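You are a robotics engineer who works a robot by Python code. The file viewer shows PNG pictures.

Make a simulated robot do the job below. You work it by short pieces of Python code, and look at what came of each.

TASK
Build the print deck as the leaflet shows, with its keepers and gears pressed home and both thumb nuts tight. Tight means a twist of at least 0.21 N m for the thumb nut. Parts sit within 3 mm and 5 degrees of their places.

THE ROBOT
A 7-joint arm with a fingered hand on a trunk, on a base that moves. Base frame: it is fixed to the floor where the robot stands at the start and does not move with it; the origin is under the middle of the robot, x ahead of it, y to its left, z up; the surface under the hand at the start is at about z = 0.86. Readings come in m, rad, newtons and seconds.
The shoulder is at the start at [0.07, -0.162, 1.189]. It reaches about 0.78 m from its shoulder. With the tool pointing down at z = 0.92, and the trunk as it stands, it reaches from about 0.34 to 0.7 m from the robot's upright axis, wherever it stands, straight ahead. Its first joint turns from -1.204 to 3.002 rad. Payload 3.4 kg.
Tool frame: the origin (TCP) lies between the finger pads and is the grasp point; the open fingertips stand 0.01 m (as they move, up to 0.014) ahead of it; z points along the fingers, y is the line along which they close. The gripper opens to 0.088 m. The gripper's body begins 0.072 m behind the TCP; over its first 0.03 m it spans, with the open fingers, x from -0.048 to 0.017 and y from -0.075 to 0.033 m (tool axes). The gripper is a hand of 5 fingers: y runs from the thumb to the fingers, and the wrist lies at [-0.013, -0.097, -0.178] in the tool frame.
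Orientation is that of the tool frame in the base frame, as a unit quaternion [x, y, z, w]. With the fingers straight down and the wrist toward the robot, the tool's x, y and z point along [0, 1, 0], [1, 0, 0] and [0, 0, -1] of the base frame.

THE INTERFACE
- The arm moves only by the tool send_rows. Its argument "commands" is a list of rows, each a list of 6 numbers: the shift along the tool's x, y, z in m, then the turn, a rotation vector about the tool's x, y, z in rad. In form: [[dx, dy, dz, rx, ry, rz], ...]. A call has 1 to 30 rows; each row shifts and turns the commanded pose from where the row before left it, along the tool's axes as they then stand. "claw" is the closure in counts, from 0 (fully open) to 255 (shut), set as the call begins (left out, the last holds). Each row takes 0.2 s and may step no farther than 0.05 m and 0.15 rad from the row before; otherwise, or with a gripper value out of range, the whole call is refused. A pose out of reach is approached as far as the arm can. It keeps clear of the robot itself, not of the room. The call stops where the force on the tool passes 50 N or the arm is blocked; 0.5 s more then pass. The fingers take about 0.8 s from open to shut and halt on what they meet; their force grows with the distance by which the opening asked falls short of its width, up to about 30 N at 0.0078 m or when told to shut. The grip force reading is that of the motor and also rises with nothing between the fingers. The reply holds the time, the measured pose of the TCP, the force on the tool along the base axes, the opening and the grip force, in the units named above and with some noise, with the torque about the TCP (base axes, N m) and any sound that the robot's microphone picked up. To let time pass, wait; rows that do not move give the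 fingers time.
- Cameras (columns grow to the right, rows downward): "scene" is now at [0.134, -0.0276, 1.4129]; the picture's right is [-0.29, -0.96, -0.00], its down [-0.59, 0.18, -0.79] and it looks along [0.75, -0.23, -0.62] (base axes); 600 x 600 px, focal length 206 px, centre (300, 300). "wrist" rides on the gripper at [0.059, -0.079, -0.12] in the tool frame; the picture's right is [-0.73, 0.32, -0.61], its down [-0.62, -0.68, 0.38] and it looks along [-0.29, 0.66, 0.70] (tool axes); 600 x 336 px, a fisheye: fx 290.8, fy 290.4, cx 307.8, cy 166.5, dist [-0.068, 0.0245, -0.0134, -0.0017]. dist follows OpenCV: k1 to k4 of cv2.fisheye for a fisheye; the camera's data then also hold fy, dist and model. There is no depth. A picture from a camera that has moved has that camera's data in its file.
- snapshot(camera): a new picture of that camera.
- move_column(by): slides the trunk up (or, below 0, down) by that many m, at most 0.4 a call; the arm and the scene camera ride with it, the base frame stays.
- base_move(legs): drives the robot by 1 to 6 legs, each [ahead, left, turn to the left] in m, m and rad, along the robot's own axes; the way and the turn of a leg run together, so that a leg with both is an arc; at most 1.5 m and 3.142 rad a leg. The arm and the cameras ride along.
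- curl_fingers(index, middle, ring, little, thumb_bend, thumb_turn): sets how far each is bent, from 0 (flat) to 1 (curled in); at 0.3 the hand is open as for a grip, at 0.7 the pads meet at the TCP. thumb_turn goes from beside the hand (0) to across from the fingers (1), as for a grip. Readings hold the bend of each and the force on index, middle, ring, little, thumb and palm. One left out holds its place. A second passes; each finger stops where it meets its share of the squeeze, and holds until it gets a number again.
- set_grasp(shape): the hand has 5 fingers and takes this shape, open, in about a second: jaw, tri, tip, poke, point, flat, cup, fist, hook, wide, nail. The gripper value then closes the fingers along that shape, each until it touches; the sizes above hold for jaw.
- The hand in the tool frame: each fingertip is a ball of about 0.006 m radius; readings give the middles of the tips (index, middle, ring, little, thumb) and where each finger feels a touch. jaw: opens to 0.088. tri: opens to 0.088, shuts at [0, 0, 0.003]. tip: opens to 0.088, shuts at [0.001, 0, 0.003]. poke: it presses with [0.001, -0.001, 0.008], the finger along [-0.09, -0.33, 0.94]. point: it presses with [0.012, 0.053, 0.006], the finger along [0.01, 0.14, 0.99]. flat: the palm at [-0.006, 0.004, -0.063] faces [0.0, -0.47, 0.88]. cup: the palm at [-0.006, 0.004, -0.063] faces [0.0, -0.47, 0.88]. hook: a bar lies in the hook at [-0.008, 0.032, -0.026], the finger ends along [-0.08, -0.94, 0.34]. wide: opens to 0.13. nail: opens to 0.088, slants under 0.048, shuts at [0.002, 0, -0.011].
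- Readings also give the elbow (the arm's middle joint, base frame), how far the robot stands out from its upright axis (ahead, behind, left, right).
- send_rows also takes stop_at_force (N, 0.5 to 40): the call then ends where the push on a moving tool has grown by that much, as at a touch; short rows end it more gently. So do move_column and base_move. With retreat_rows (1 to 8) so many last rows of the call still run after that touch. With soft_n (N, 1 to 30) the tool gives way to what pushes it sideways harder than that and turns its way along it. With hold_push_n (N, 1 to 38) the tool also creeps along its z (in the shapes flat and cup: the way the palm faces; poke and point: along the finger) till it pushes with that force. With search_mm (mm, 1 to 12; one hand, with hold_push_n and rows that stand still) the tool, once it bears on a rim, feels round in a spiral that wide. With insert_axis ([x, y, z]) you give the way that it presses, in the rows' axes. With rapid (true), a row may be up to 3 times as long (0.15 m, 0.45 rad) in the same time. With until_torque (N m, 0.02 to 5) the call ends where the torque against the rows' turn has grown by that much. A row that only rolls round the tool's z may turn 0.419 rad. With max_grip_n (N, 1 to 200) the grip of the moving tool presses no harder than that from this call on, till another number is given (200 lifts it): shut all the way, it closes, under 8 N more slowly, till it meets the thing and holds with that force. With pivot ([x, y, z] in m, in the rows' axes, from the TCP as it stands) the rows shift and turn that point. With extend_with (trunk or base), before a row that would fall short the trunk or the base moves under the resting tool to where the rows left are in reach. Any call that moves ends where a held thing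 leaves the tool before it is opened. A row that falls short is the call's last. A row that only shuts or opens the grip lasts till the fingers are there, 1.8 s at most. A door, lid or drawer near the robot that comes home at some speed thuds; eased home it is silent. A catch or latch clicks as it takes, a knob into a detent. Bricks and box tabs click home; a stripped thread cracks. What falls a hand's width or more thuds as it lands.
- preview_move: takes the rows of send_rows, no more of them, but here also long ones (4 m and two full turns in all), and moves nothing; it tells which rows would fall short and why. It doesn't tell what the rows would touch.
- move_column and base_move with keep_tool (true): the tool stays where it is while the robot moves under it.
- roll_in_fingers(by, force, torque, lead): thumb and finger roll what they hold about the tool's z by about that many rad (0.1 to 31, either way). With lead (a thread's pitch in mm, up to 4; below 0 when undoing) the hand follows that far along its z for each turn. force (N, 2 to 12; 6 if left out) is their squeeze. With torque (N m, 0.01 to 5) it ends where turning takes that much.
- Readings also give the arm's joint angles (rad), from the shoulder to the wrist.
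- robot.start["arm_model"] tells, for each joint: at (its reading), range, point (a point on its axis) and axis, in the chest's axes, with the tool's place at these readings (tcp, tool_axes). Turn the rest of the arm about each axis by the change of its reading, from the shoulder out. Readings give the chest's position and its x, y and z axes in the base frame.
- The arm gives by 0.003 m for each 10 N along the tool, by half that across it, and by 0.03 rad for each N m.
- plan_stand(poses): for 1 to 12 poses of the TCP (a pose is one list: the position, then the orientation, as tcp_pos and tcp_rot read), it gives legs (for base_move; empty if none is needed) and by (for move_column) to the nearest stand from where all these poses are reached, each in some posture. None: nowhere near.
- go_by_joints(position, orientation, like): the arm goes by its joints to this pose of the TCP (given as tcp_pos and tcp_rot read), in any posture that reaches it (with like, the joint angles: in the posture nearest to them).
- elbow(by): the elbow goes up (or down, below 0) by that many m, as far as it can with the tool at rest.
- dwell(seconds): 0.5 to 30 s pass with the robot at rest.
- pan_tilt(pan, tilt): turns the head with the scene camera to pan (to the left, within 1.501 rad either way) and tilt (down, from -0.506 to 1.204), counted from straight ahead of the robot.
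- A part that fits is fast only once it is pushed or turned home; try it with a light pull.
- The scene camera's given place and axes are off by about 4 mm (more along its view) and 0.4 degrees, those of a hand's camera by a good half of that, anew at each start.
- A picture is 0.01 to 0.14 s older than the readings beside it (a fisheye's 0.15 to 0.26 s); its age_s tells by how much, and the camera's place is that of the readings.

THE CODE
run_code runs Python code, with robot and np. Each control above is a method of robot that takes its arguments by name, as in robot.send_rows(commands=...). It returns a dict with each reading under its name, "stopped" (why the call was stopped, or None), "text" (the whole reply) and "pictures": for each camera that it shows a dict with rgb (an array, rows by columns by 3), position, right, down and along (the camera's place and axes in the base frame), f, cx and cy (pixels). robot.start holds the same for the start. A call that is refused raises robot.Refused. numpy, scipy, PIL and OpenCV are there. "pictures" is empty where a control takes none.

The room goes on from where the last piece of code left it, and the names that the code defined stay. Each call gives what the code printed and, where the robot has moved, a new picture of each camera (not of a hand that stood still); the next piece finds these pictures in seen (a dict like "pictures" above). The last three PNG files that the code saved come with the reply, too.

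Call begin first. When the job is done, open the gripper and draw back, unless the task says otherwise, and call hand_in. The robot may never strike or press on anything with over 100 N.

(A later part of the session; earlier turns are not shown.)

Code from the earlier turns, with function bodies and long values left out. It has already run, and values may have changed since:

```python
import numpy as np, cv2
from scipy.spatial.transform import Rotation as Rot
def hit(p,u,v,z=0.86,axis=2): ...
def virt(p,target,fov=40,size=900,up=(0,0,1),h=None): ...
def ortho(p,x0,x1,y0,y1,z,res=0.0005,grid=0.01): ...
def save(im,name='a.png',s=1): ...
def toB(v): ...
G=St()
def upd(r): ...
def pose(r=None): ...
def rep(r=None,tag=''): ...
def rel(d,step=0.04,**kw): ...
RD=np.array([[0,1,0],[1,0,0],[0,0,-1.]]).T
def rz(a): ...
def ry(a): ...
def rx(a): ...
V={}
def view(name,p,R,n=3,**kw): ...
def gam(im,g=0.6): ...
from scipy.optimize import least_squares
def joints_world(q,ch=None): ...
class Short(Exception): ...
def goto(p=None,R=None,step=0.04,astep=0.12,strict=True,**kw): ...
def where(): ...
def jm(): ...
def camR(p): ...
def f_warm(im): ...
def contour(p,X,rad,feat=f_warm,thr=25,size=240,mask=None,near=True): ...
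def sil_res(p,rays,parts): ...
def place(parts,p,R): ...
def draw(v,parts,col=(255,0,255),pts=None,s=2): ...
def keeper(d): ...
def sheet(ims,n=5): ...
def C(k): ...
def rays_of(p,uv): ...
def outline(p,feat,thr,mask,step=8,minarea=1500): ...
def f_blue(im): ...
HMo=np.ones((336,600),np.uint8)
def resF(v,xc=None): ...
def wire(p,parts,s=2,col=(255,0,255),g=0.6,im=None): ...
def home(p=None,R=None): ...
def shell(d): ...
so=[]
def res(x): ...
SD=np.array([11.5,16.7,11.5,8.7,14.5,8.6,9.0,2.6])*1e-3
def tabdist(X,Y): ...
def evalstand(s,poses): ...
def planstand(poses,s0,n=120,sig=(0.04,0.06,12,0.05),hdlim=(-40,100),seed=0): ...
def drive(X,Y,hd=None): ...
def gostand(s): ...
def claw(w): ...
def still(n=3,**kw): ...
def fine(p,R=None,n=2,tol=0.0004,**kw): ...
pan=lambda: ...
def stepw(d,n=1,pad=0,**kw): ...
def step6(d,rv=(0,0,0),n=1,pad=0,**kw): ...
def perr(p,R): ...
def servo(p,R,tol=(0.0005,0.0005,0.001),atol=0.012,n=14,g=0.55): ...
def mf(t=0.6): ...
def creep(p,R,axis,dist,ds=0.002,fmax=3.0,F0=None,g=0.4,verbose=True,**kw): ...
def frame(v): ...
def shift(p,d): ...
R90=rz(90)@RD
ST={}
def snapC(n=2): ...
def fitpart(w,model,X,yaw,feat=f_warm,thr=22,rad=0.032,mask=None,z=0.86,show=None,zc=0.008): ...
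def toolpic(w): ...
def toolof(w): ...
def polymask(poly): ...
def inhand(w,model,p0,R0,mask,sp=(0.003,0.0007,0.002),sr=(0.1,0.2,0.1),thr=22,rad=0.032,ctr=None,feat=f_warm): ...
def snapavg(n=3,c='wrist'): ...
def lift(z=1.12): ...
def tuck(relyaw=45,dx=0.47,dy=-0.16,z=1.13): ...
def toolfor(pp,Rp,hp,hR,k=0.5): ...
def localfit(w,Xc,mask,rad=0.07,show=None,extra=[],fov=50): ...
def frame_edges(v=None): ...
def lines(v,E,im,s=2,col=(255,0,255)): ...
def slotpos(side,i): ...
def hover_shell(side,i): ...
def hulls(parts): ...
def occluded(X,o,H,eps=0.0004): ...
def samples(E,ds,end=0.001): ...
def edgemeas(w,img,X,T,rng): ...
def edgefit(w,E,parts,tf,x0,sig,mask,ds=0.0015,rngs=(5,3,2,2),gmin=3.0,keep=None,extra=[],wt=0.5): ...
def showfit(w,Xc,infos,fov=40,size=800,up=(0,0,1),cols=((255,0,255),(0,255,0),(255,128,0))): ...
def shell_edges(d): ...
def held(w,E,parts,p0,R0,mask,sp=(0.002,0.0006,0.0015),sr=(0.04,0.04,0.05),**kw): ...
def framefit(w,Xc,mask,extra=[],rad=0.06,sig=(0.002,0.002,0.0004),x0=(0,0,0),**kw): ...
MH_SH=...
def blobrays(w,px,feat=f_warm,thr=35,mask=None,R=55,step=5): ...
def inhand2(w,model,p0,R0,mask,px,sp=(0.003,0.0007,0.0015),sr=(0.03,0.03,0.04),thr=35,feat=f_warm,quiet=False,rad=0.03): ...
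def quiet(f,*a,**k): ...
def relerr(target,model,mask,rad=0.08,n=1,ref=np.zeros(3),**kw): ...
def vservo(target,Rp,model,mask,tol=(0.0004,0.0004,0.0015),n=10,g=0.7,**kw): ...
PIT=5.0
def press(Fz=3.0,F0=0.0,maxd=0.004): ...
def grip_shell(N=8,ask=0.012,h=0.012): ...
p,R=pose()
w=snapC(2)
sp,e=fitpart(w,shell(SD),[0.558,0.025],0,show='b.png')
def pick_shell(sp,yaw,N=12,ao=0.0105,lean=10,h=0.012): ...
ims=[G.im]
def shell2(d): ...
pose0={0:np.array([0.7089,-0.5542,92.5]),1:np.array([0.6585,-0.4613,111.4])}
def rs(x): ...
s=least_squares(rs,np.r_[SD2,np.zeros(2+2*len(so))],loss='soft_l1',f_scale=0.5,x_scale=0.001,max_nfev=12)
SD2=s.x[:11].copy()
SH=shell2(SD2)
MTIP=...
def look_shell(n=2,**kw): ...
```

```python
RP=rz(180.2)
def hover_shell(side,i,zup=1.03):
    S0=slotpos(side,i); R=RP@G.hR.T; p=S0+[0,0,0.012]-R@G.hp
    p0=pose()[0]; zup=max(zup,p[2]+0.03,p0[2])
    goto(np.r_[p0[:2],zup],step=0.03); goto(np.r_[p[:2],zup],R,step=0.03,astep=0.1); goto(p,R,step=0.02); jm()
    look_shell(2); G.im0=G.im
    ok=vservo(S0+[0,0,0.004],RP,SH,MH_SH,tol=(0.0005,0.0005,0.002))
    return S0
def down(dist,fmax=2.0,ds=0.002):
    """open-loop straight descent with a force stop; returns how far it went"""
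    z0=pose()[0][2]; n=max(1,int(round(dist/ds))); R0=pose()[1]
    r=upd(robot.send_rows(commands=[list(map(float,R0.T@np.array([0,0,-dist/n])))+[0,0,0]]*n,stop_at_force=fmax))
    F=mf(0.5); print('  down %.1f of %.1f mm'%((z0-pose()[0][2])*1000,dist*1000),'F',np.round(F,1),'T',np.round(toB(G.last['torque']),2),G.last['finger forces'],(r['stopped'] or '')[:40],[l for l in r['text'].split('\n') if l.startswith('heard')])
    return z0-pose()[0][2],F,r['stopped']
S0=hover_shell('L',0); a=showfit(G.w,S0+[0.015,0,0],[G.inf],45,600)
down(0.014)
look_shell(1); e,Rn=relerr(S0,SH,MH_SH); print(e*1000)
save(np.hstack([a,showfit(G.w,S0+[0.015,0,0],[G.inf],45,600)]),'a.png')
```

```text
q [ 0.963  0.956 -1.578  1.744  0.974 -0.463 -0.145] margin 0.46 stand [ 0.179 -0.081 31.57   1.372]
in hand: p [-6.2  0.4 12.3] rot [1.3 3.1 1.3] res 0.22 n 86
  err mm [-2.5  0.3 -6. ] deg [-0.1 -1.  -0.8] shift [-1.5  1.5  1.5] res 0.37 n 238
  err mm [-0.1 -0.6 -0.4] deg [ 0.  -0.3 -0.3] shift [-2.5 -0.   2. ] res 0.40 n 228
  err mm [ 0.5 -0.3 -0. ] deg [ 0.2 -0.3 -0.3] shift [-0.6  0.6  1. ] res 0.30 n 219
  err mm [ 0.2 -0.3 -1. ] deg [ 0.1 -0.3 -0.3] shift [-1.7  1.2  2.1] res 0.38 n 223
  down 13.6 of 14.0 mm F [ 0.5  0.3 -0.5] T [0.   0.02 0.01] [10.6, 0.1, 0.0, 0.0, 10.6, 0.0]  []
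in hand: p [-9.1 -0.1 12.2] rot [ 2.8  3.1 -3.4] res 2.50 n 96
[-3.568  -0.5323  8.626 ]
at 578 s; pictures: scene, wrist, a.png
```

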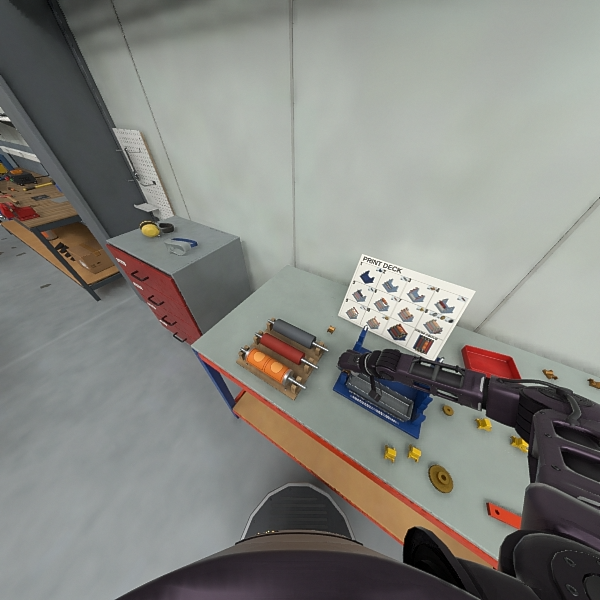

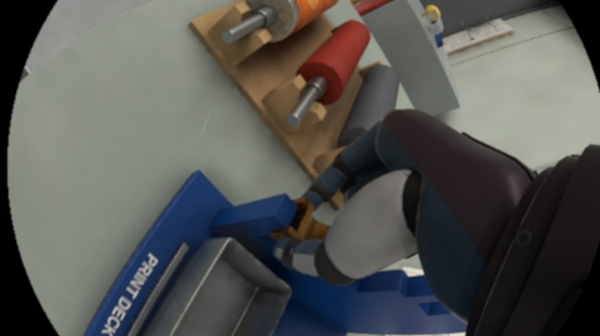

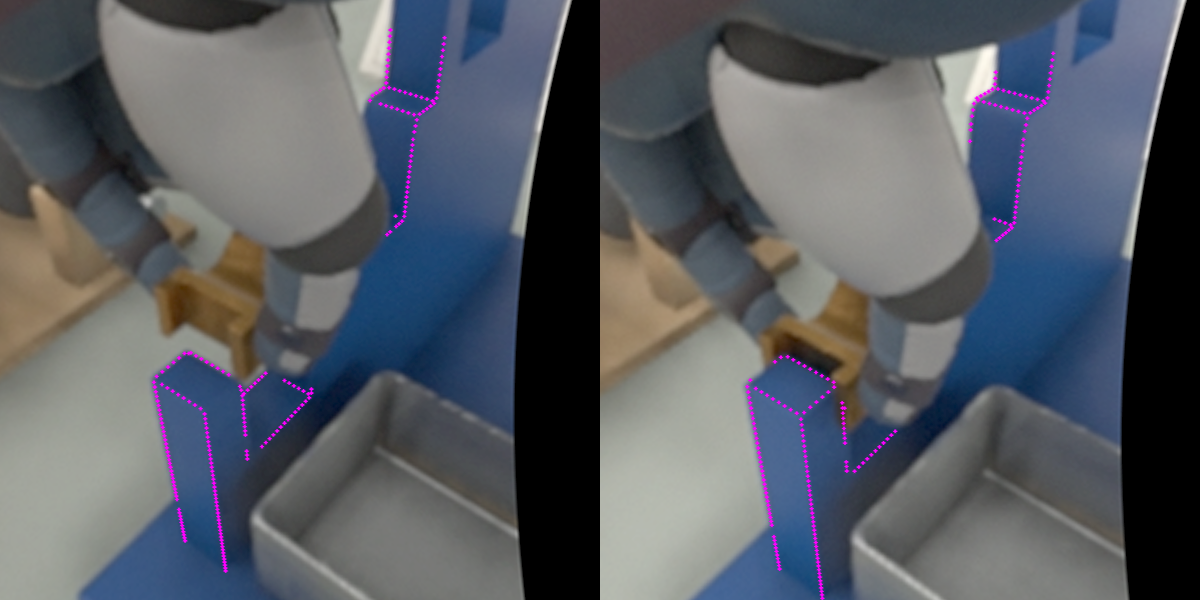

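```python
down(0.023,fmax=2.0); rep()
still(5,claw=claw(0.034)); rep()
rel([0,0,0.05],step=0.012)
def check_slot(side,i,model,dz,fov=32):
    w=snapC(2); S0=slotpos(side,i); P=place(model,S0+[0,0,dz],RP)
    dx,inf=framefit(w,S0,HMo,extra=P,rad=0.08,sig=(0.0015,0.0015,0.0006))
    v=virt(w,S0+[0,0,dz+0.01],fov,300); v['rgb']=gam(v['rgb'],0.65)
    return np.hstack([cv2.resize(v['rgb'],None,fx=2,fy=2,interpolation=cv2.INTER_CUBIC),draw(v,[p+dx for p in P])])
goto(S0+[0.035,-0.01,0.095],rz(80)@RD)
save(check_slot('L',0,SH,-0.030,22),'a.png')
```

```text
down 10.7 of 23.0 mm F [ 0.6  0.  -0.9] T [ 0.   -0.04  0.  ] [10.6, 0.0, 0.0, 0.1, 10.7, 0.1] stopped in row 8: the force on the tool  []
 t=581 p [0.6657 0.0334 0.9333] F [ 0.3  0.3 -1. ] T [ 0.   -0.04  0.  ] w 0.0172 ff [10.6, 0.0, 0.0, 0.1, 10.7, 0.1] stop: None 
 t=583 p [0.6652 0.0332 0.9332] F [ 0.8 -0.7  0.6] T [ 0.02  0.02 -0.01] w 0.0317 ff [0.1, 0.0, 0.1, 0.0, 0.0, 0.0] stop: None 
frame shift [0.67 1.91 0.33] sd [0.12 0.17 0.38] res 0.43 n 351
at 586 s; pictures: scene, wrist, a.png
```

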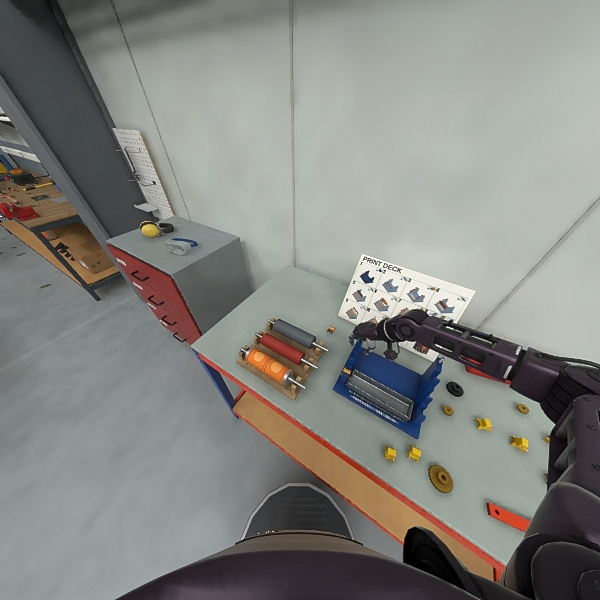

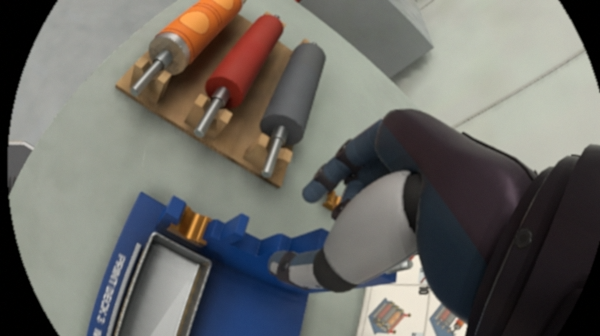

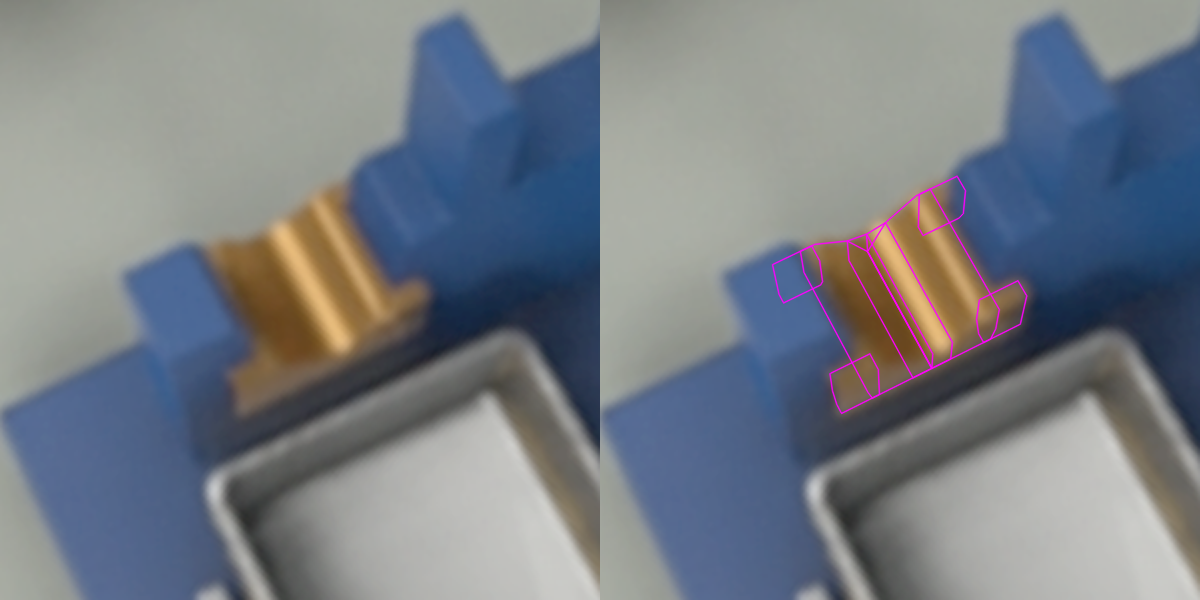

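```python
goto([0.66,0.03,1.11],rz(75)@RD)
sp=planstand([([0.875,0.175,0.87],RD),([0.875,0.175,1.05],RD)],[0.185,0.25,25,1.2],n=150)
m,ex,qs=evalstand(sp,[([0.875,0.175,0.87],RD)]); print(qs,joints_world(qs[0],(np.array([sp[0],sp[1],sp[3]]),rz(sp[2]))))
```

```text
stand [ 0.165  0.344 18.523  1.294] margin 0.54 elbowX 0.54
[array([ 0.9921,  0.6809, -1.3239,  0.6738,  1.0449, -0.5485,  0.5397])] [[0.2604 0.2776 1.2946]
 [0.2815 0.2145 1.2947]
 [0.3572 0.1782 1.2555]
 [0.5446 0.12   1.1602]
 [0.6236 0.1149 1.1211]
 [0.7781 0.1624 1.0478]
 [0.8112 0.1624 1.0039]]
at 588 s; pictures: scene, wrist
```

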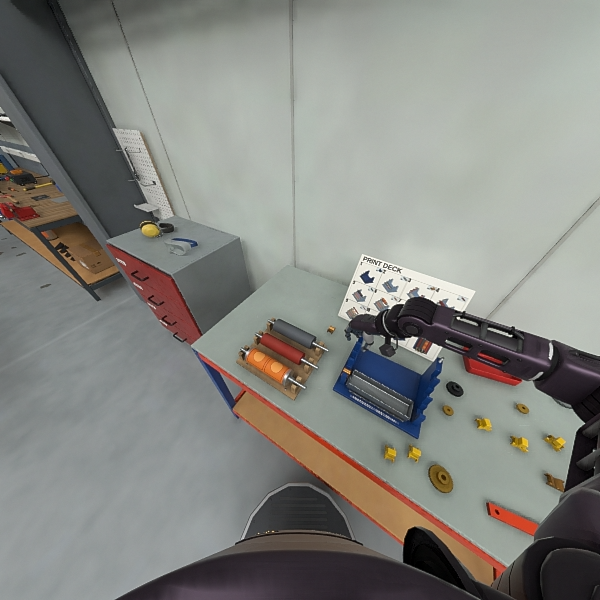

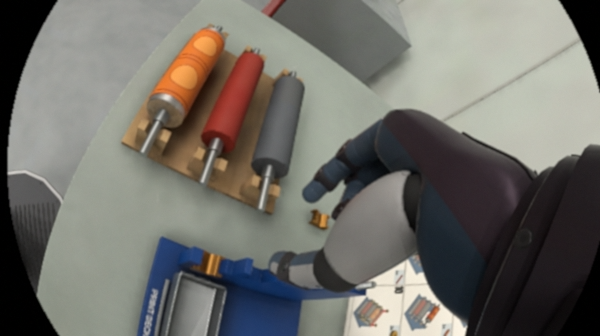

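```python
V['r0']=snapavg(2)
tuck(20,0.5,-0.16,1.12); gostand([0.17,0.34,18,1.30]); jm()
view('r1',[0.66,0.25,1.08],RD); jm()
view('r2',[0.70,0.13,1.06],rz(50)@RD); jm()
save(gam(ortho(C('r1'),0.50,0.80,0.08,0.45,0.925,0.0004,0.01),0.8),'a.png')
save(gam(ortho(C('r2'),0.50,0.80,0.08,0.45,0.925,0.0004,0.01),0.8),'b.png')
```

```text
q [ 1.379  1.014 -1.337  2.058  1.098 -1.187  0.738] margin 0.23 stand [ 0.176  0.333 17.59   1.302]
q [ 1.578  1.164 -1.758  2.347  0.796 -1.422  1.593] margin -0.01 stand [ 0.176  0.333 17.59   1.3  ]
q [ 1.548  1.522 -1.763  1.852  1.703 -0.742 -0.339] margin 0.66 stand [ 0.176  0.333 17.59   1.3  ]
at 599 s; pictures: scene, wrist, a.png, b.png
```

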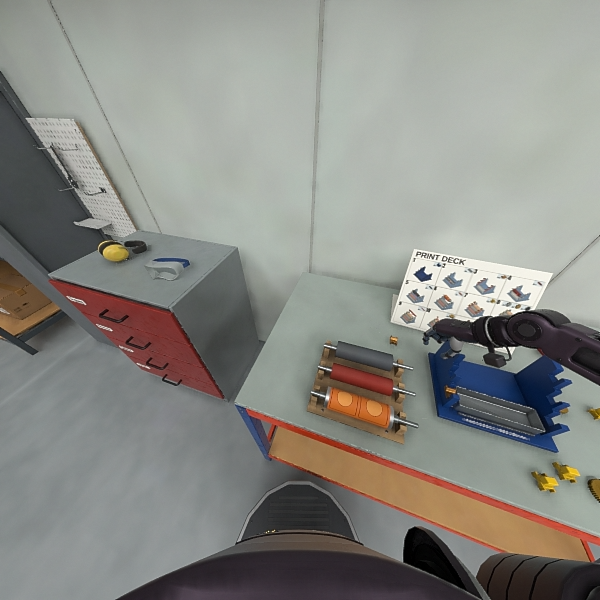

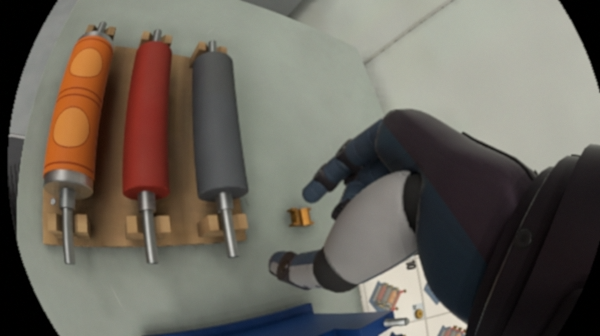

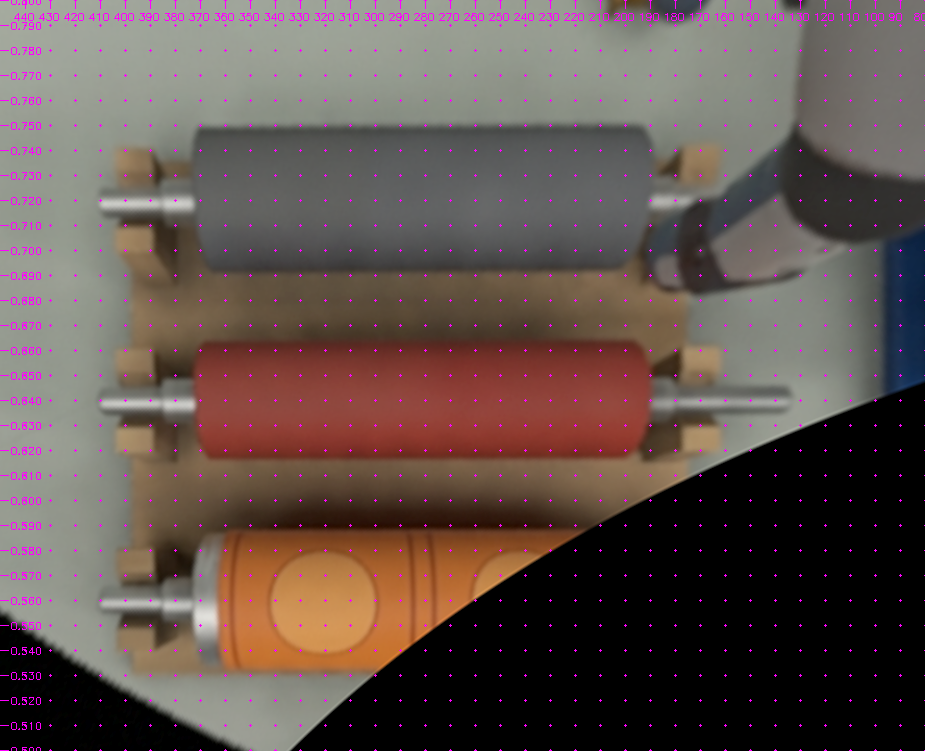

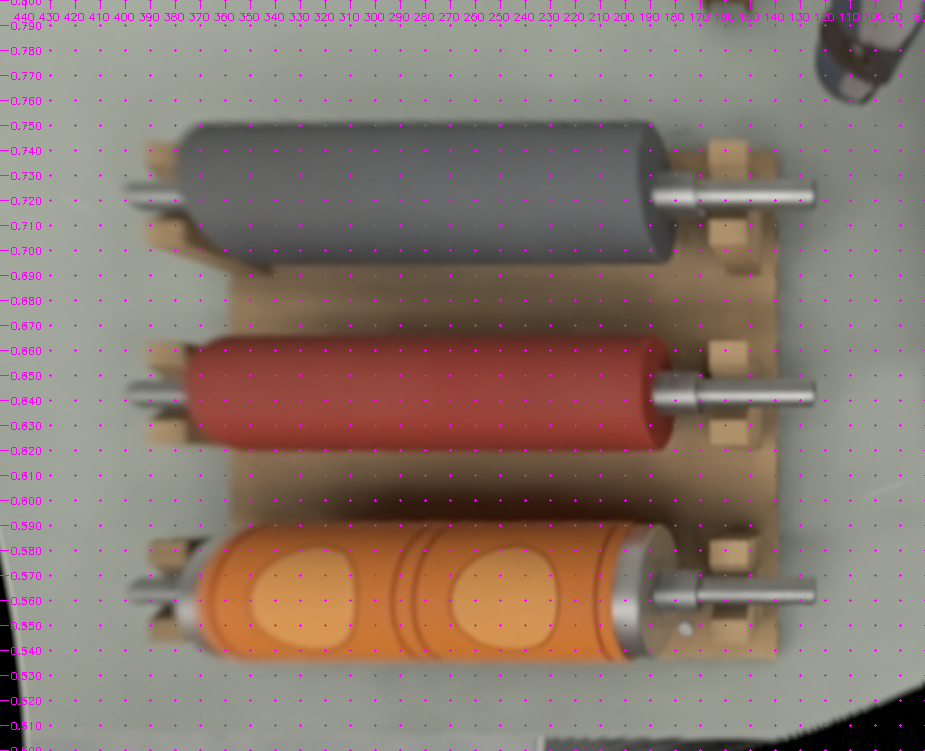

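```python
X=hit(C('r2'),300,217,0.868); print(X)
goto([0.76,0.17,1.07],RD); goto([X[0]-0.01,X[1]-0.005,0.96],RD); jm()
goto([X[0]-0.005,X[1]-0.005,0.915],RD,stop_at_force=5); jm(); print(toB(G.last['elbow']))
w=snapC(2); sp,e=fitpart(w,SH,X,None,show='a.png'); print(sp,e)
```

```text
[0.8597 0.1705 0.868 ]
q [ 1.326  0.963 -1.763  1.307  0.923 -0.721  1.049] margin 0.69 stand [ 0.176  0.333 17.59   1.299]
q [ 1.248  0.881 -1.798  1.15   0.916 -0.593  1.061] margin 0.59 stand [ 0.176  0.333 17.59   1.298]
[0.5526 0.0512 1.222 ]
[  0.8581   0.1718 177.4637] 0.2223321449378472
at 606 s; pictures: scene, wrist, a.png
```

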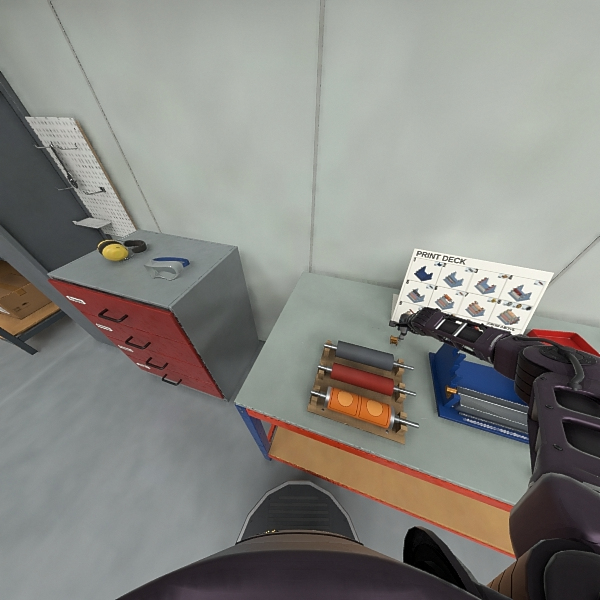

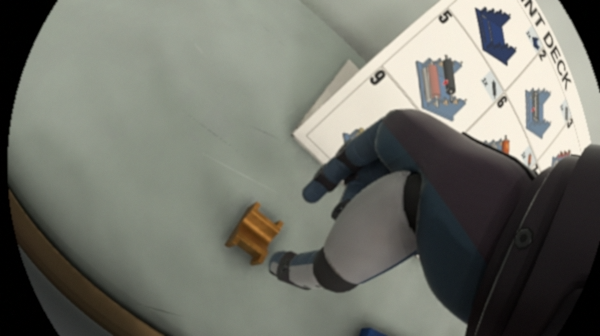

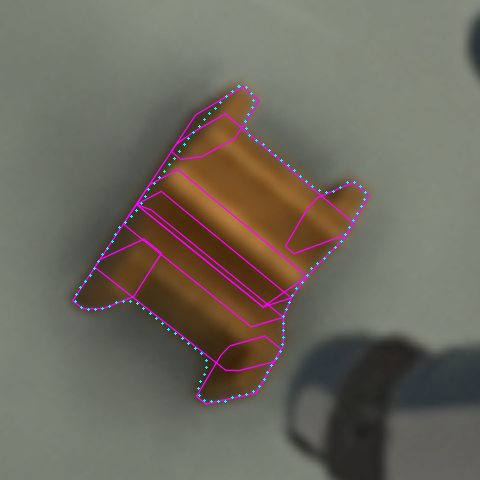

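```python
def pick_channel(sp,yaw,N=10,h=0.02):
    Rg=rz(yaw)@RD; P=np.r_[sp[:2],0.877]-Rg@np.array([0.0005,0,0])
    still(4,claw=claw(0.040))
    goto(P+[0,0,0.012],Rg); servo(P,Rg,tol=(.0012,.0012,.002),n=5)
    s,F=creep(P,Rg,[0,0,-1],0.012,ds=0.0015,fmax=1.2,verbose=1,g=0.25)
    if pose()[0][2]>0.872: rep(); raise Short('touched early')
    step6([0,0,0.001])
    r=still(8,claw=255,max_grip_n=N); r=still(2); rep()
    rel([0,0,h],step=0.005); F=mf(); rep()
    assert 0.015<G.last['gripper_width']<0.024 and min(G.last['finger forces'][0],G.last['finger forces'][4])>5
def set_down(P,R,w=0.038,z0=0.879,up=0.035):
    goto(np.r_[P[:2],z0+0.02],R,step=0.025); goto(np.r_[P[:2],z0],R,step=0.01)
    creep(np.r_[P[:2],z0],R,[0,0,-1],0.014,ds=0.0015,fmax=1.2,verbose=1,g=0.1)
    still(5,claw=claw(w)); rel([0,0,up],step=0.012)
pick_channel(sp,sp[2]-180)
goto([0.85,0.17,1.06],step=0.025); goto([0.70,0.13,1.09],rz(15)@RD,step=0.03)
gostand([0.07,0.17,0,1.31]); jm()
goto([0.55,0.03,1.09],rz(5)@RD,step=0.03); set_down([0.555,0.03],rz(0)@RD); jm()
w=snapC(2); sp,e=fitpart(w,SH,[0.555,0.03],0,show='a.png'); print(sp,e)
```

```text
d [-0.5 -0.6 -6.6] F [-0.1 -0.2  2.4]
 t=619 p [0.8583 0.1709 0.8703] F [0.2 0.5 0.6] T [-0.01 -0.01  0.01] w 0.0173 ff [11.1, 0.1, 0.0, 0.0, 9.8, 0.0] stop: None 
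 t=621 p [0.8587 0.1715 0.8894] F [ 0.3 -0.2 -0.5] T [0.01 0.01 0.02] w 0.0169 ff [9.6, 0.0, 0.0, 0.0, 9.6, 0.0] stop: None 
q [ 1.522  1.557 -1.637  2.11   1.084 -0.965  0.75 ] margin 0.4 stand [ 0.068  0.17  -0.458  1.308]
   d [-0.5  0.  -9.4] F [ 0.8 -0.   3.3]
q [ 1.1    0.789 -1.772  1.84   0.36  -1.018  1.522] margin 0.4 stand [ 0.068  0.17  -0.344  1.308]
[0.5544 0.0285 0.5677] 0.20625764942638133
at 644 s; pictures: scene, wrist, a.png
```

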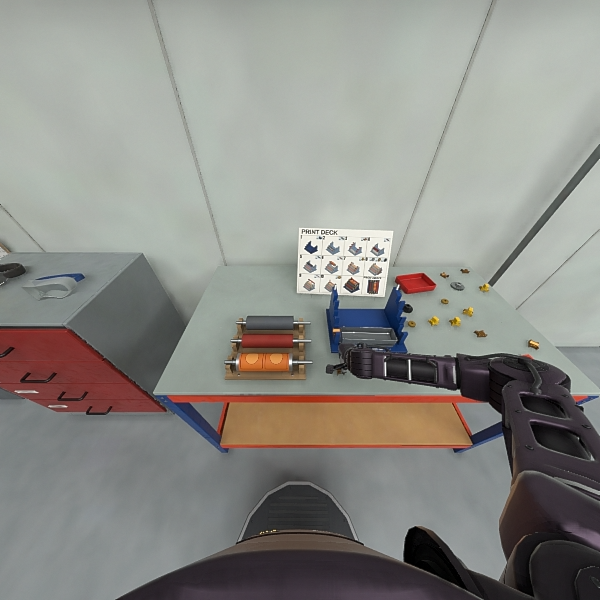

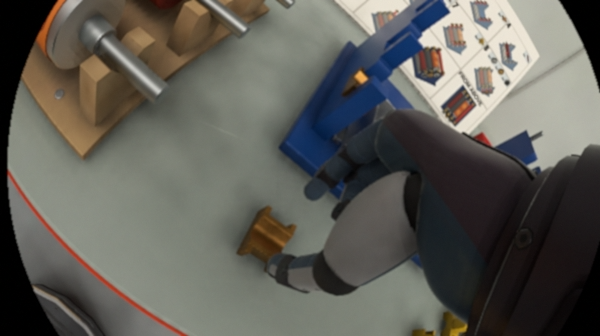

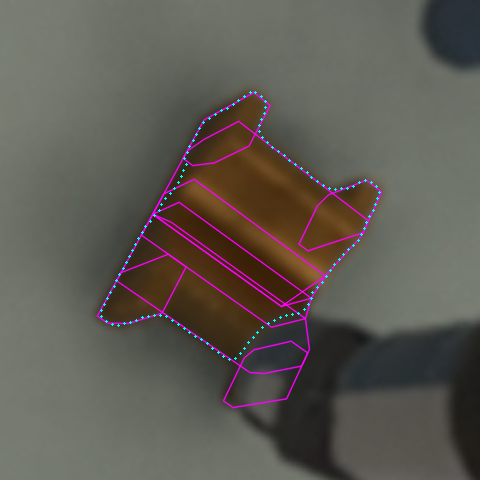

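```python
def locate(X,yaw,Rg,model=None,z=0.915,zc=0.008,**kw):
    model=model or SH
    goto(np.r_[X[:2],z]-Rg@np.array([0.008,0,0])*[1,1,0],Rg,step=0.03)
    w=snapC(2); sp,e=fitpart(w,model,X,yaw,zc=zc,**kw); G.imloc=G.im; print('located',sp,'res %.2f'%e)
    assert e<0.6
    return sp
def insert_shell(side,i):
    S0=hover_shell(side,i); assert G.res<0.5
    tot=0
    for k in range(4):
        d,F,st=down(0.036-tot,fmax=3.0); tot+=d
        if not st or F[2]>0.3 or tot>0.031: break
    if tot<0.018: rel([0,0,0.004]); raise Short('not in')
    still(5,claw=claw(0.034)); rel([0,0,0.05],step=0.012)
    goto(S0+[0.035,-0.01,0.095],rz(80)@RD)
    im=check_slot(side,i,SH,-0.030,22); save(np.hstack([cv2.resize(G.im0,(400,400)),cv2.resize(im,(800,400),interpolation=cv2.INTER_AREA)]),'a.png')
lift(1.10); tuck(45,0.47,-0.16,1.10); gostand(ST['L']); jm()
goto([0.555,0.03,1.05],R90)
still(3,claw=claw(0.036))
sp=locate(sp,sp[2],R90)
pick_shell(sp,sp[2]+90); look_shell()
insert_shell('L',1)
```

```text
q [ 1.6    1.107 -1.77   2.032  1.377 -0.775  0.208] margin 0.48 stand [ 0.168 -0.083 31.914  1.368]
located [0.5534 0.0285 1.1425] res 0.20
   d [-1.1  0.2 -7.1] F [-0.  -0.4  2.7]
 t=665 p [0.542  0.0285 0.87  ] F [-0.2  0.   2.5] T [0.09 0.02 0.  ] w 0.0353 ff [2.3, 0.1, 0.0, 0.1, 0.1, 0.1] stop: None 
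 t=668 p [0.5423 0.0281 0.8716] F [-0.1 -0.7  1. ] T [ 0.    0.   -0.01] w 0.0208 ff [11.8, 0.0, 0.0, 0.0, 10.5, 0.0] stop: None 
[[0.0013, 0.0144, 0.003], [-0.0068, -0.0014, -0.0487], [-0.0216, -0.005, -0.0537], [-0.0306, -0.0051, -0.0587], [0.0002, -0.0156, 0.0006]]
 t=670 p [0.5424 0.0297 0.882 ] F [ 0.1 -0.5 -0.9] T [0.01 0.03 0.03] w 0.0205 ff [10.9, 0.1, 0.0, 0.1, 10.8, 0.1] stop: None 
[-0.2345  0.5429 -0.63  ] [[-0.0003, 0.0153, 0.0037], [-0.0068, -0.0014, -0.0487], [-0.0213, -0.0043, -0.0551], [-0.0306, -0.0051, -0.0587], [0.002, -0.0169, 0.002]]
in hand: p [-7.3 -0.1 12.9] rot [0.8 4.5 4.8] res 0.24 n 89
q [ 1.25   0.955 -1.791  1.634  1.377 -0.424 -0.466] margin 0.42 stand [ 0.168 -0.083 31.914  1.368]
in hand: p [-7.   0.3 12.7] rot [2.4 5.  1.7] res 0.33 n 96
  err mm [-2.2  1.7 -7.8] deg [ 2.1 -0.7 -2.9] shift [-0.1  1.3  0.7] res 0.53 n 307
  err mm [ 0.8 -0.9  0.5] deg [ 0.6  0.  -1.1] shift [-0.8  0.5  0.6] res 0.37 n 290
  err mm [0.2 0.5 0.3] deg [ 0.5 -0.2 -0.3] shift [0.  0.2 0.3] res 0.36 n 276
  err mm [-0.2 -0.7  0.1] deg [ 0.5 -0.2 -0.1] shift [-1.   0.8  1. ] res 0.45 n 285
  err mm [ 0.6 -0.  -0. ] deg [ 0.5 -0.2 -0.1] shift [-0.7  1.2  0.4] res 0.46 n 285
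  err mm [0.4 0.5 0.4] deg [ 0.5 -0.2 -0.1] shift [0.1 0.1 1.2] res 0.43 n 282
  err mm [-0.6  0.3  0.2] deg [ 0.5 -0.1 -0.1] shift [-1.2  1.   0.7] res 0.46 n 290
  err mm [-0.6  0.2  0.3] deg [ 0.5 -0.1 -0.1] shift [-1.2  1.   0.7] res 0.43 n 284
  err mm [0.7 0.2 0. ] deg [ 0.5 -0.2 -0.2] shift [0.  1.2 1.6] res 0.43 n 287
  err mm [ 0.6 -0.6 -0.1] deg [ 0.5 -0.1 -0.2] shift [-0.7  0.9  0.8] res 0.40 n 283
  down 35.0 of 36.0 mm F [ 0.  -0.5  0.7] T [ 0.02 -0.   -0.05] [10.5, 0.0, 0.0, 0.0, 10.8, 0.0]  []
frame shift [0.34 1.68 0.94] sd [0.09 0.14 0.33] res 0.48 n 441
at 697 s; pictures: scene, wrist, a.png
```

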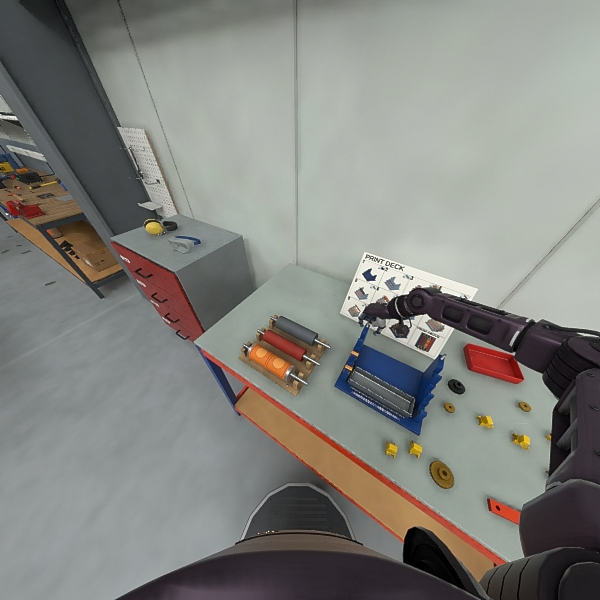

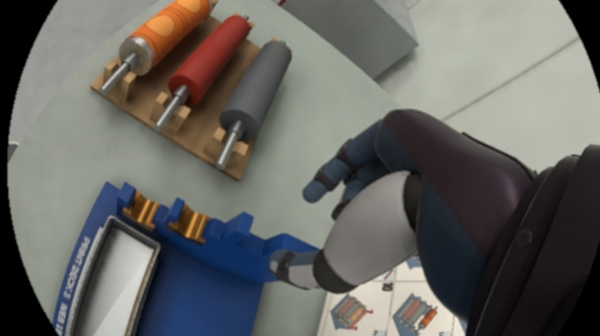

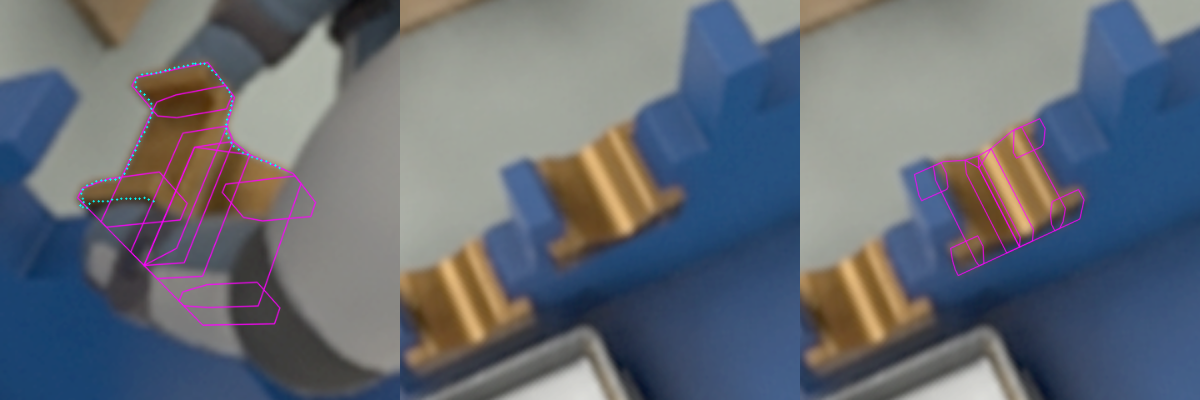

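```python
def vservo(target,Rp,model,mask,tol=(0.0004,0.0004,0.0015),n=10,g=0.6,**kw):
    for i in range(n):
        e,Rn=relerr(target,model,mask,**kw); a=Rot.from_matrix(Rp@Rn.T).as_rotvec()
        ok=(np.abs(e)<np.array(tol)*(1+0.08*i)).all() and np.linalg.norm(a)<0.02
        if ok or i in (0,n-1): print('  it',i,'err mm',np.round(e*1000,1),'deg',np.round(np.degrees(a),1),'shift',np.round(G.dx*1000,1),'res %.2f n %d'%(G.inf['res'],G.inf['n']))
        if ok or i==n-1: return ok
        assert np.linalg.norm(e)<0.03
        r=step6(e*(g if np.linalg.norm(e)<0.004 else 1),a*0.7 if np.linalg.norm(a)>0.012 else a*0,n=2)
        if r['stopped']: rep(); raise Short(r['stopped'])
def relR(): 
    x,y,h,z=where(); return rz(-h)@pose()[1]
def carry(s,relyaw=40,z=1.10):
    """lift, bring the hand before the chest keeping its lean, drive"""
    lift(z); p,R=pose(); x,y,h,_=where()
    yaw=np.degrees(np.arctan2(R[1,1],R[0,1]))
    goto(np.array([x,y,0])+rz(h)@np.array([0.50,-0.16,0])+[0,0,max(z,p[2])],rz(h+relyaw-yaw)@R,step=0.03,astep=0.1)
    gostand(s); jm()
Rg=rz(2.5)@rx(-10)@RD
sp_=planstand([([0.709,-0.545,0.87],Rg),([0.709,-0.545,1.09],Rg)],[0.15,-0.25,-20,1.28],n=100)
carry(sp_); goto([0.705,-0.555,1.05],rz(2.5)@RD)
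sp=locate([0.709,-0.554],92.5,rz(2.5)@RD)
pick_shell(sp,sp[2]-90); look_shell(); assert G.res<0.5
carry(ST['L']); look_shell()
insert_shell('L',2)
```

```text
stand [  0.159  -0.171 -25.732   1.294] margin 0.55 elbowX 0.37
q [ 1.613  1.045 -1.688  1.955  1.386 -0.855  0.283] margin 0.56 stand [  0.161  -0.174 -25.153   1.295]
located [ 0.7078 -0.5534 92.5932] res 0.14
   d [ 2.1 -0.2 -7. ] F [0.1 0.3 3.6]
 t=719 p [ 0.7094 -0.5434  0.8701] F [-0.   0.1  3.3] T [ 0.   -0.03  0.03] w 0.0338 ff [2.6, 0.0, 0.0, 0.0, 0.6, 0.0] stop: None 
 t=723 p [ 0.7073 -0.543   0.8709] F [ 0.1 -0.3  1.1] T [0.01 0.01 0.02] w 0.0191 ff [11.7, 0.1, 0.1, 0.0, 12.5, 0.0] stop: None 
[[0.0008, 0.014, 0.0028], [-0.0068, -0.0021, -0.0486], [-0.0204, -0.0044, -0.0539], [-0.0304, -0.0047, -0.059], [0.0001, -0.0165, 0.002]]
 t=725 p [ 0.7069 -0.5439  0.8827] F [ 0.4  0.1 -1.1] T [ 0.04 -0.01  0.01] w 0.0184 ff [11.4, 0.1, 0.0, 0.0, 11.4, 0.0] stop: None 
[-0.092  -0.1598 -0.75  ] [[-0.0005, 0.0155, 0.0028], [-0.0068, -0.0021, -0.0486], [-0.0214, -0.0025, -0.0551], [-0.0304, -0.0047, -0.059], [0.0007, -0.0163, 0.0019]]
in hand: p [-6.5 -0.3 12.9] rot [1.6 4.  4.1] res 0.23 n 89
q [ 1.693  1.021 -1.77   2.053  1.164 -0.915  0.433] margin 0.46 stand [ 0.166 -0.09  32.544  1.368]
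in hand: p [-6.7 -0.2 13.7] rot [1.2 7.5 2.2] res 0.24 n 82
q [ 1.363  0.955 -1.848  1.569  1.457 -0.412 -0.508] margin 0.41 stand [ 0.166 -0.09  32.544  1.37 ]
in hand: p [-7.1 -0.2 13. ] rot [1.1 5.8 0.7] res 0.29 n 81
  it 0 err mm [ 0.6  0.8 -7. ] deg [ 0.2  1.9 -1.8] shift [-0.2  0.4  1.3] res 0.41 n 273
  it 2 err mm [ 0.1 -0.3  0.2] deg [ 0.2 -0.  -0. ] shift [-0.5  0.5  1.3] res 0.39 n 258
  down 15.5 of 36.0 mm F [ 1.9 -0.2 -1.2] T [-0.03  0.01  0.  ] [11.4, 0.1, 0.0, 0.0, 11.5, 0.0] stopped in row 10: the force on the tool []
  down 18.6 of 20.5 mm F [1.1 0.  0.2] T [ 0.04 -0.01 -0.05] [11.2, 0.0, 0.1, 0.0, 11.3, 0.0] stopped in row 10: the force on the tool []
frame shift [ 1.11 -1.16  1.12] sd [0.09 0.15 0.4 ] res 0.49 n 346
at 754 s; pictures: scene, wrist, a.png
```

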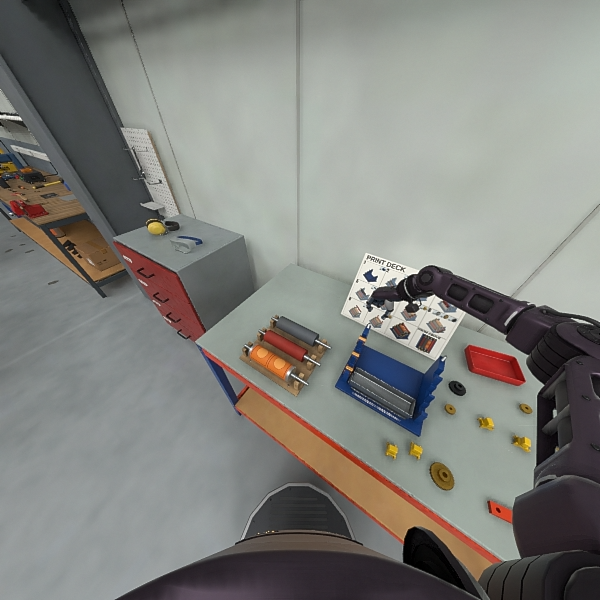

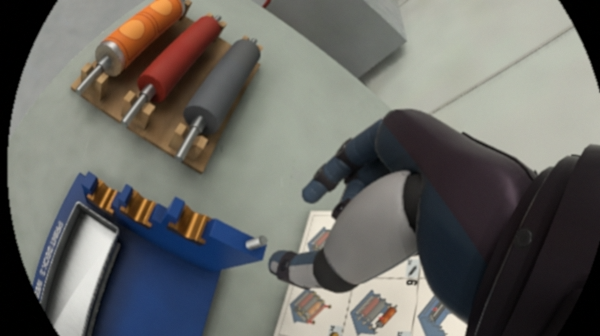

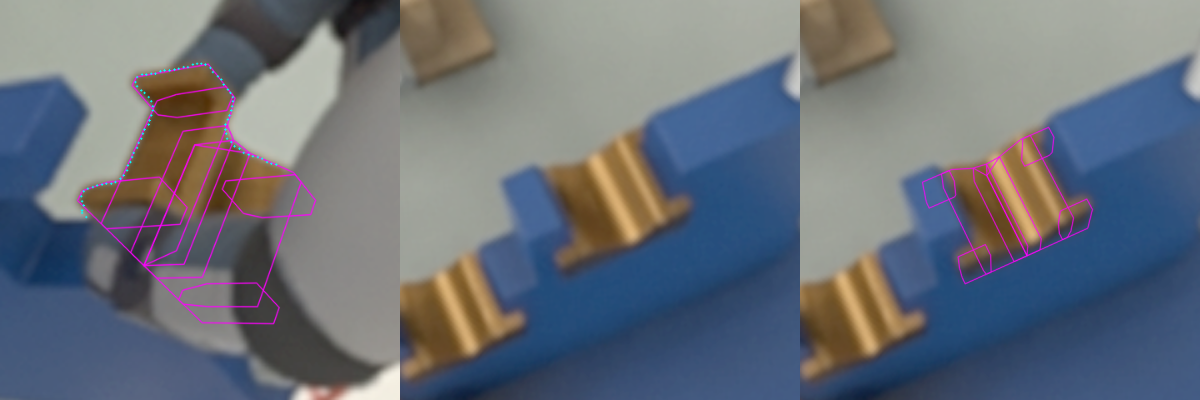

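```python
goto([0.72,0.0,1.12],rz(75)@RD)
carry([0.56,-1.11,45,1.33],relyaw=20)
view('far1',[0.98,-0.72,1.03],rz(55)@RD); jm(); print(toB(G.last['elbow']))
w=C('far1'); save(gam(ortho(w,0.93,1.22,-0.82,-0.52,0.868,0.0003,0.01),0.8),'a.png')
```

```text
q [ 1.609  1.035 -1.742  2.073  1.038 -0.972  0.869] margin 0.44 stand [ 0.556 -1.104 44.633  1.334]
q [ 1.393  0.456 -1.737  1.606  0.77  -1.044  1.244] margin 0.37 stand [ 0.556 -1.104 44.633  1.33 ]
[ 0.9983 -1.0479  1.2734]
at 768 s; pictures: scene, wrist, a.png
```

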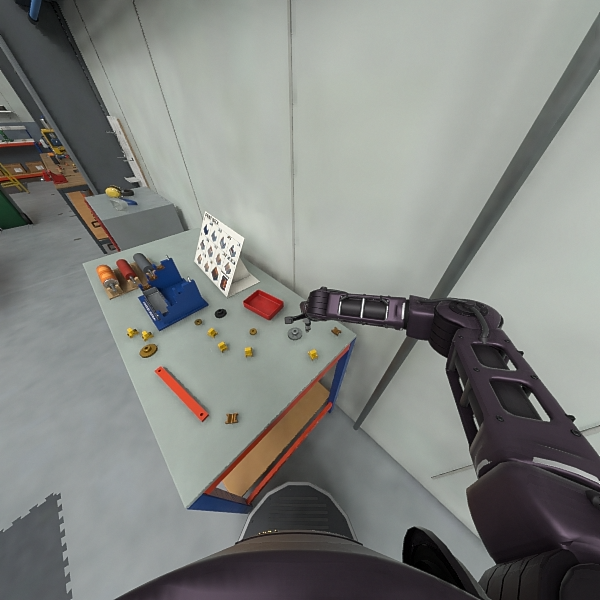

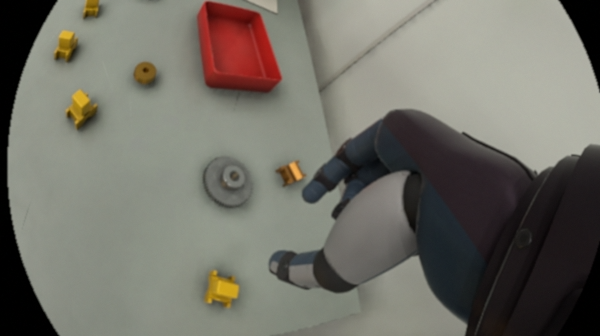

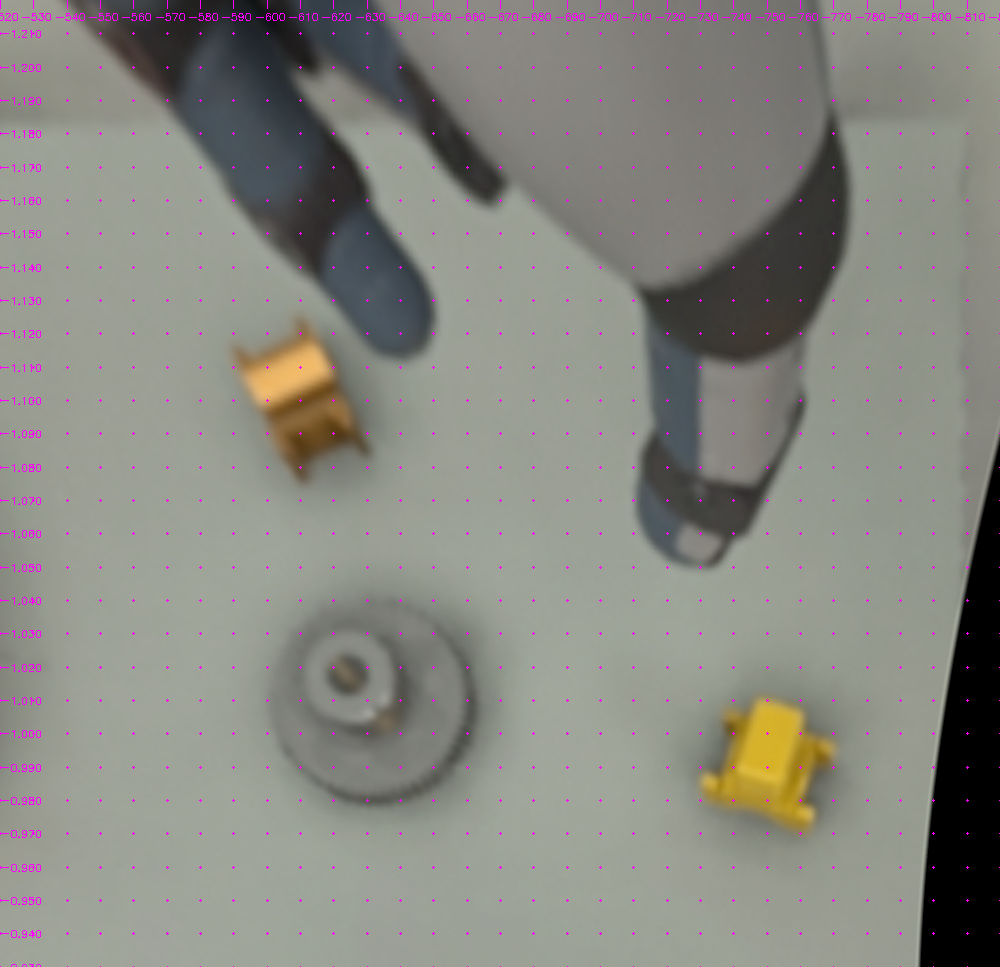

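```python
sp4,e=fitpart(C('far1'),SH,[1.10,-0.61],25); print(sp4,e)
view('far2',[1.07,-0.78,1.0],rz(30)@RD); jm(); print(toB(G.last['elbow']))
sp5,e=fitpart(C('far2'),SH,[1.14,-0.745],None,show='a.png'); print(sp5,e)
for yaw,lean in ((115,10),(25,0)):
    Rg=rz(yaw)@rx(-lean)@RD
    planstand([([1.095,-0.61,0.87],Rg),([1.095,-0.61,1.0],Rg)],[0.68,-1.10,45,1.25],n=120)
```

```text
[ 1.1001 -0.61   25.0145] 0.2730288469938688
q [ 1.337  0.581 -1.737  1.518  0.702 -1.131  1.492] margin 0.28 stand [ 0.556 -1.104 44.633  1.33 ]
[ 1.0085 -1.0918  1.2605]
[ 1.1399 -0.7438 89.6823] 0.23873509926541678
stand [ 0.586 -1.099 85.995  1.279] margin 0.61 elbowX 1.04
stand [ 0.572 -1.109 99.287  1.361] margin 0.49 elbowX 1.00
at 770 s; pictures: scene, wrist, a.png
```

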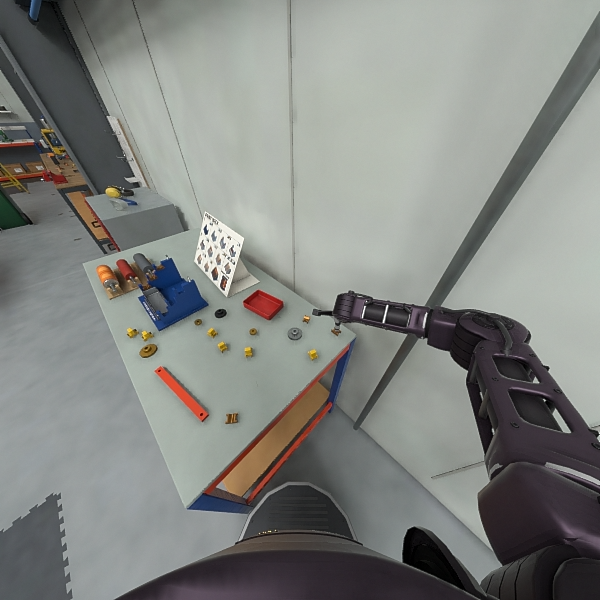

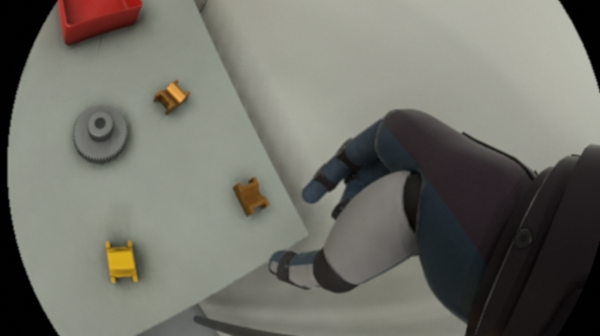

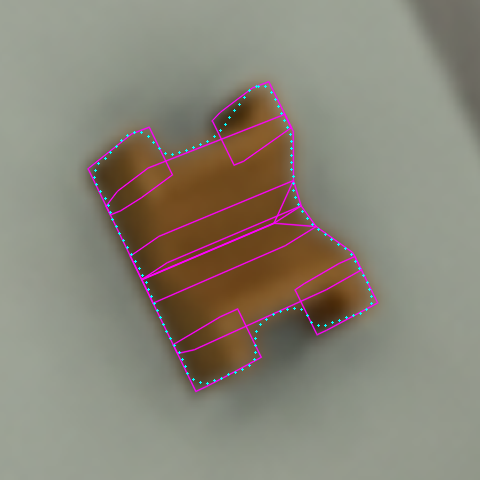

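```python
Rg=rz(-0.3)@rx(-10)@RD
s5=planstand([([1.14,-0.734,0.87],Rg),([1.14,-0.734,0.95],Rg),([1.05,-0.76,1.09],Rg)],[0.53,-1.10,30,1.33],n=120,hdlim=(0,60))
carry(s5,relyaw=5); print(toB(G.last['elbow']))
goto([1.10,-0.75,1.0],rz(0)@RD); print(toB(G.last['elbow'])); jm()
sp=locate(sp5,sp5[2],rz(0)@RD); jm(); print(toB(G.last['elbow']))
pick_shell(sp,sp[2]-90); look_shell(); jm(); save(G.im,'a.png')
```

```text
stand [ 0.53 -1.1  30.    1.33] margin -1.00 elbowX 0.00
q [ 1.539  0.969 -1.738  2.079  0.846 -1.122  1.22 ] margin 0.29 stand [ 0.531 -1.102 29.966  1.334]
[ 0.9615 -1.3146  1.3222]
[ 0.8423 -0.9618  1.2488]
q [ 1.29  -0.335 -1.686  0.124  0.925 -1.016  1.26 ] margin 0.07 stand [ 0.531 -1.102 29.966  1.331]
!! short [-0.0404  0.0014  0.0879] 0.003 ['out of reach, approached as far as the arm can: row 1 (row 1: the arm is stretched; short by 0.025 m and 0.0 rad)'] [1.288, -0.349, -1.682, 0.096, 0.927, -1.009, 1.246]
Traceback (most recent call last):
  File "code77", line 6, in <module>
    sp=locate(sp5,sp5[2],rz(0)@RD); jm(); print(toB(G.last['elbow']))
  File "code73", line 4, in locate
    goto(np.r_[X[:2],z]-Rg@np.array([0.008,0,0])*[1,1,0],Rg,step=0.03)
    ~~~~^^^^^^^^^^^^^^^^^^^^^^^^^^^^^^^^^^^^^^^^^^^^^^^^^^^^^^^^^^^^^^
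Short
at 779 s; pictures: scene, wrist
```

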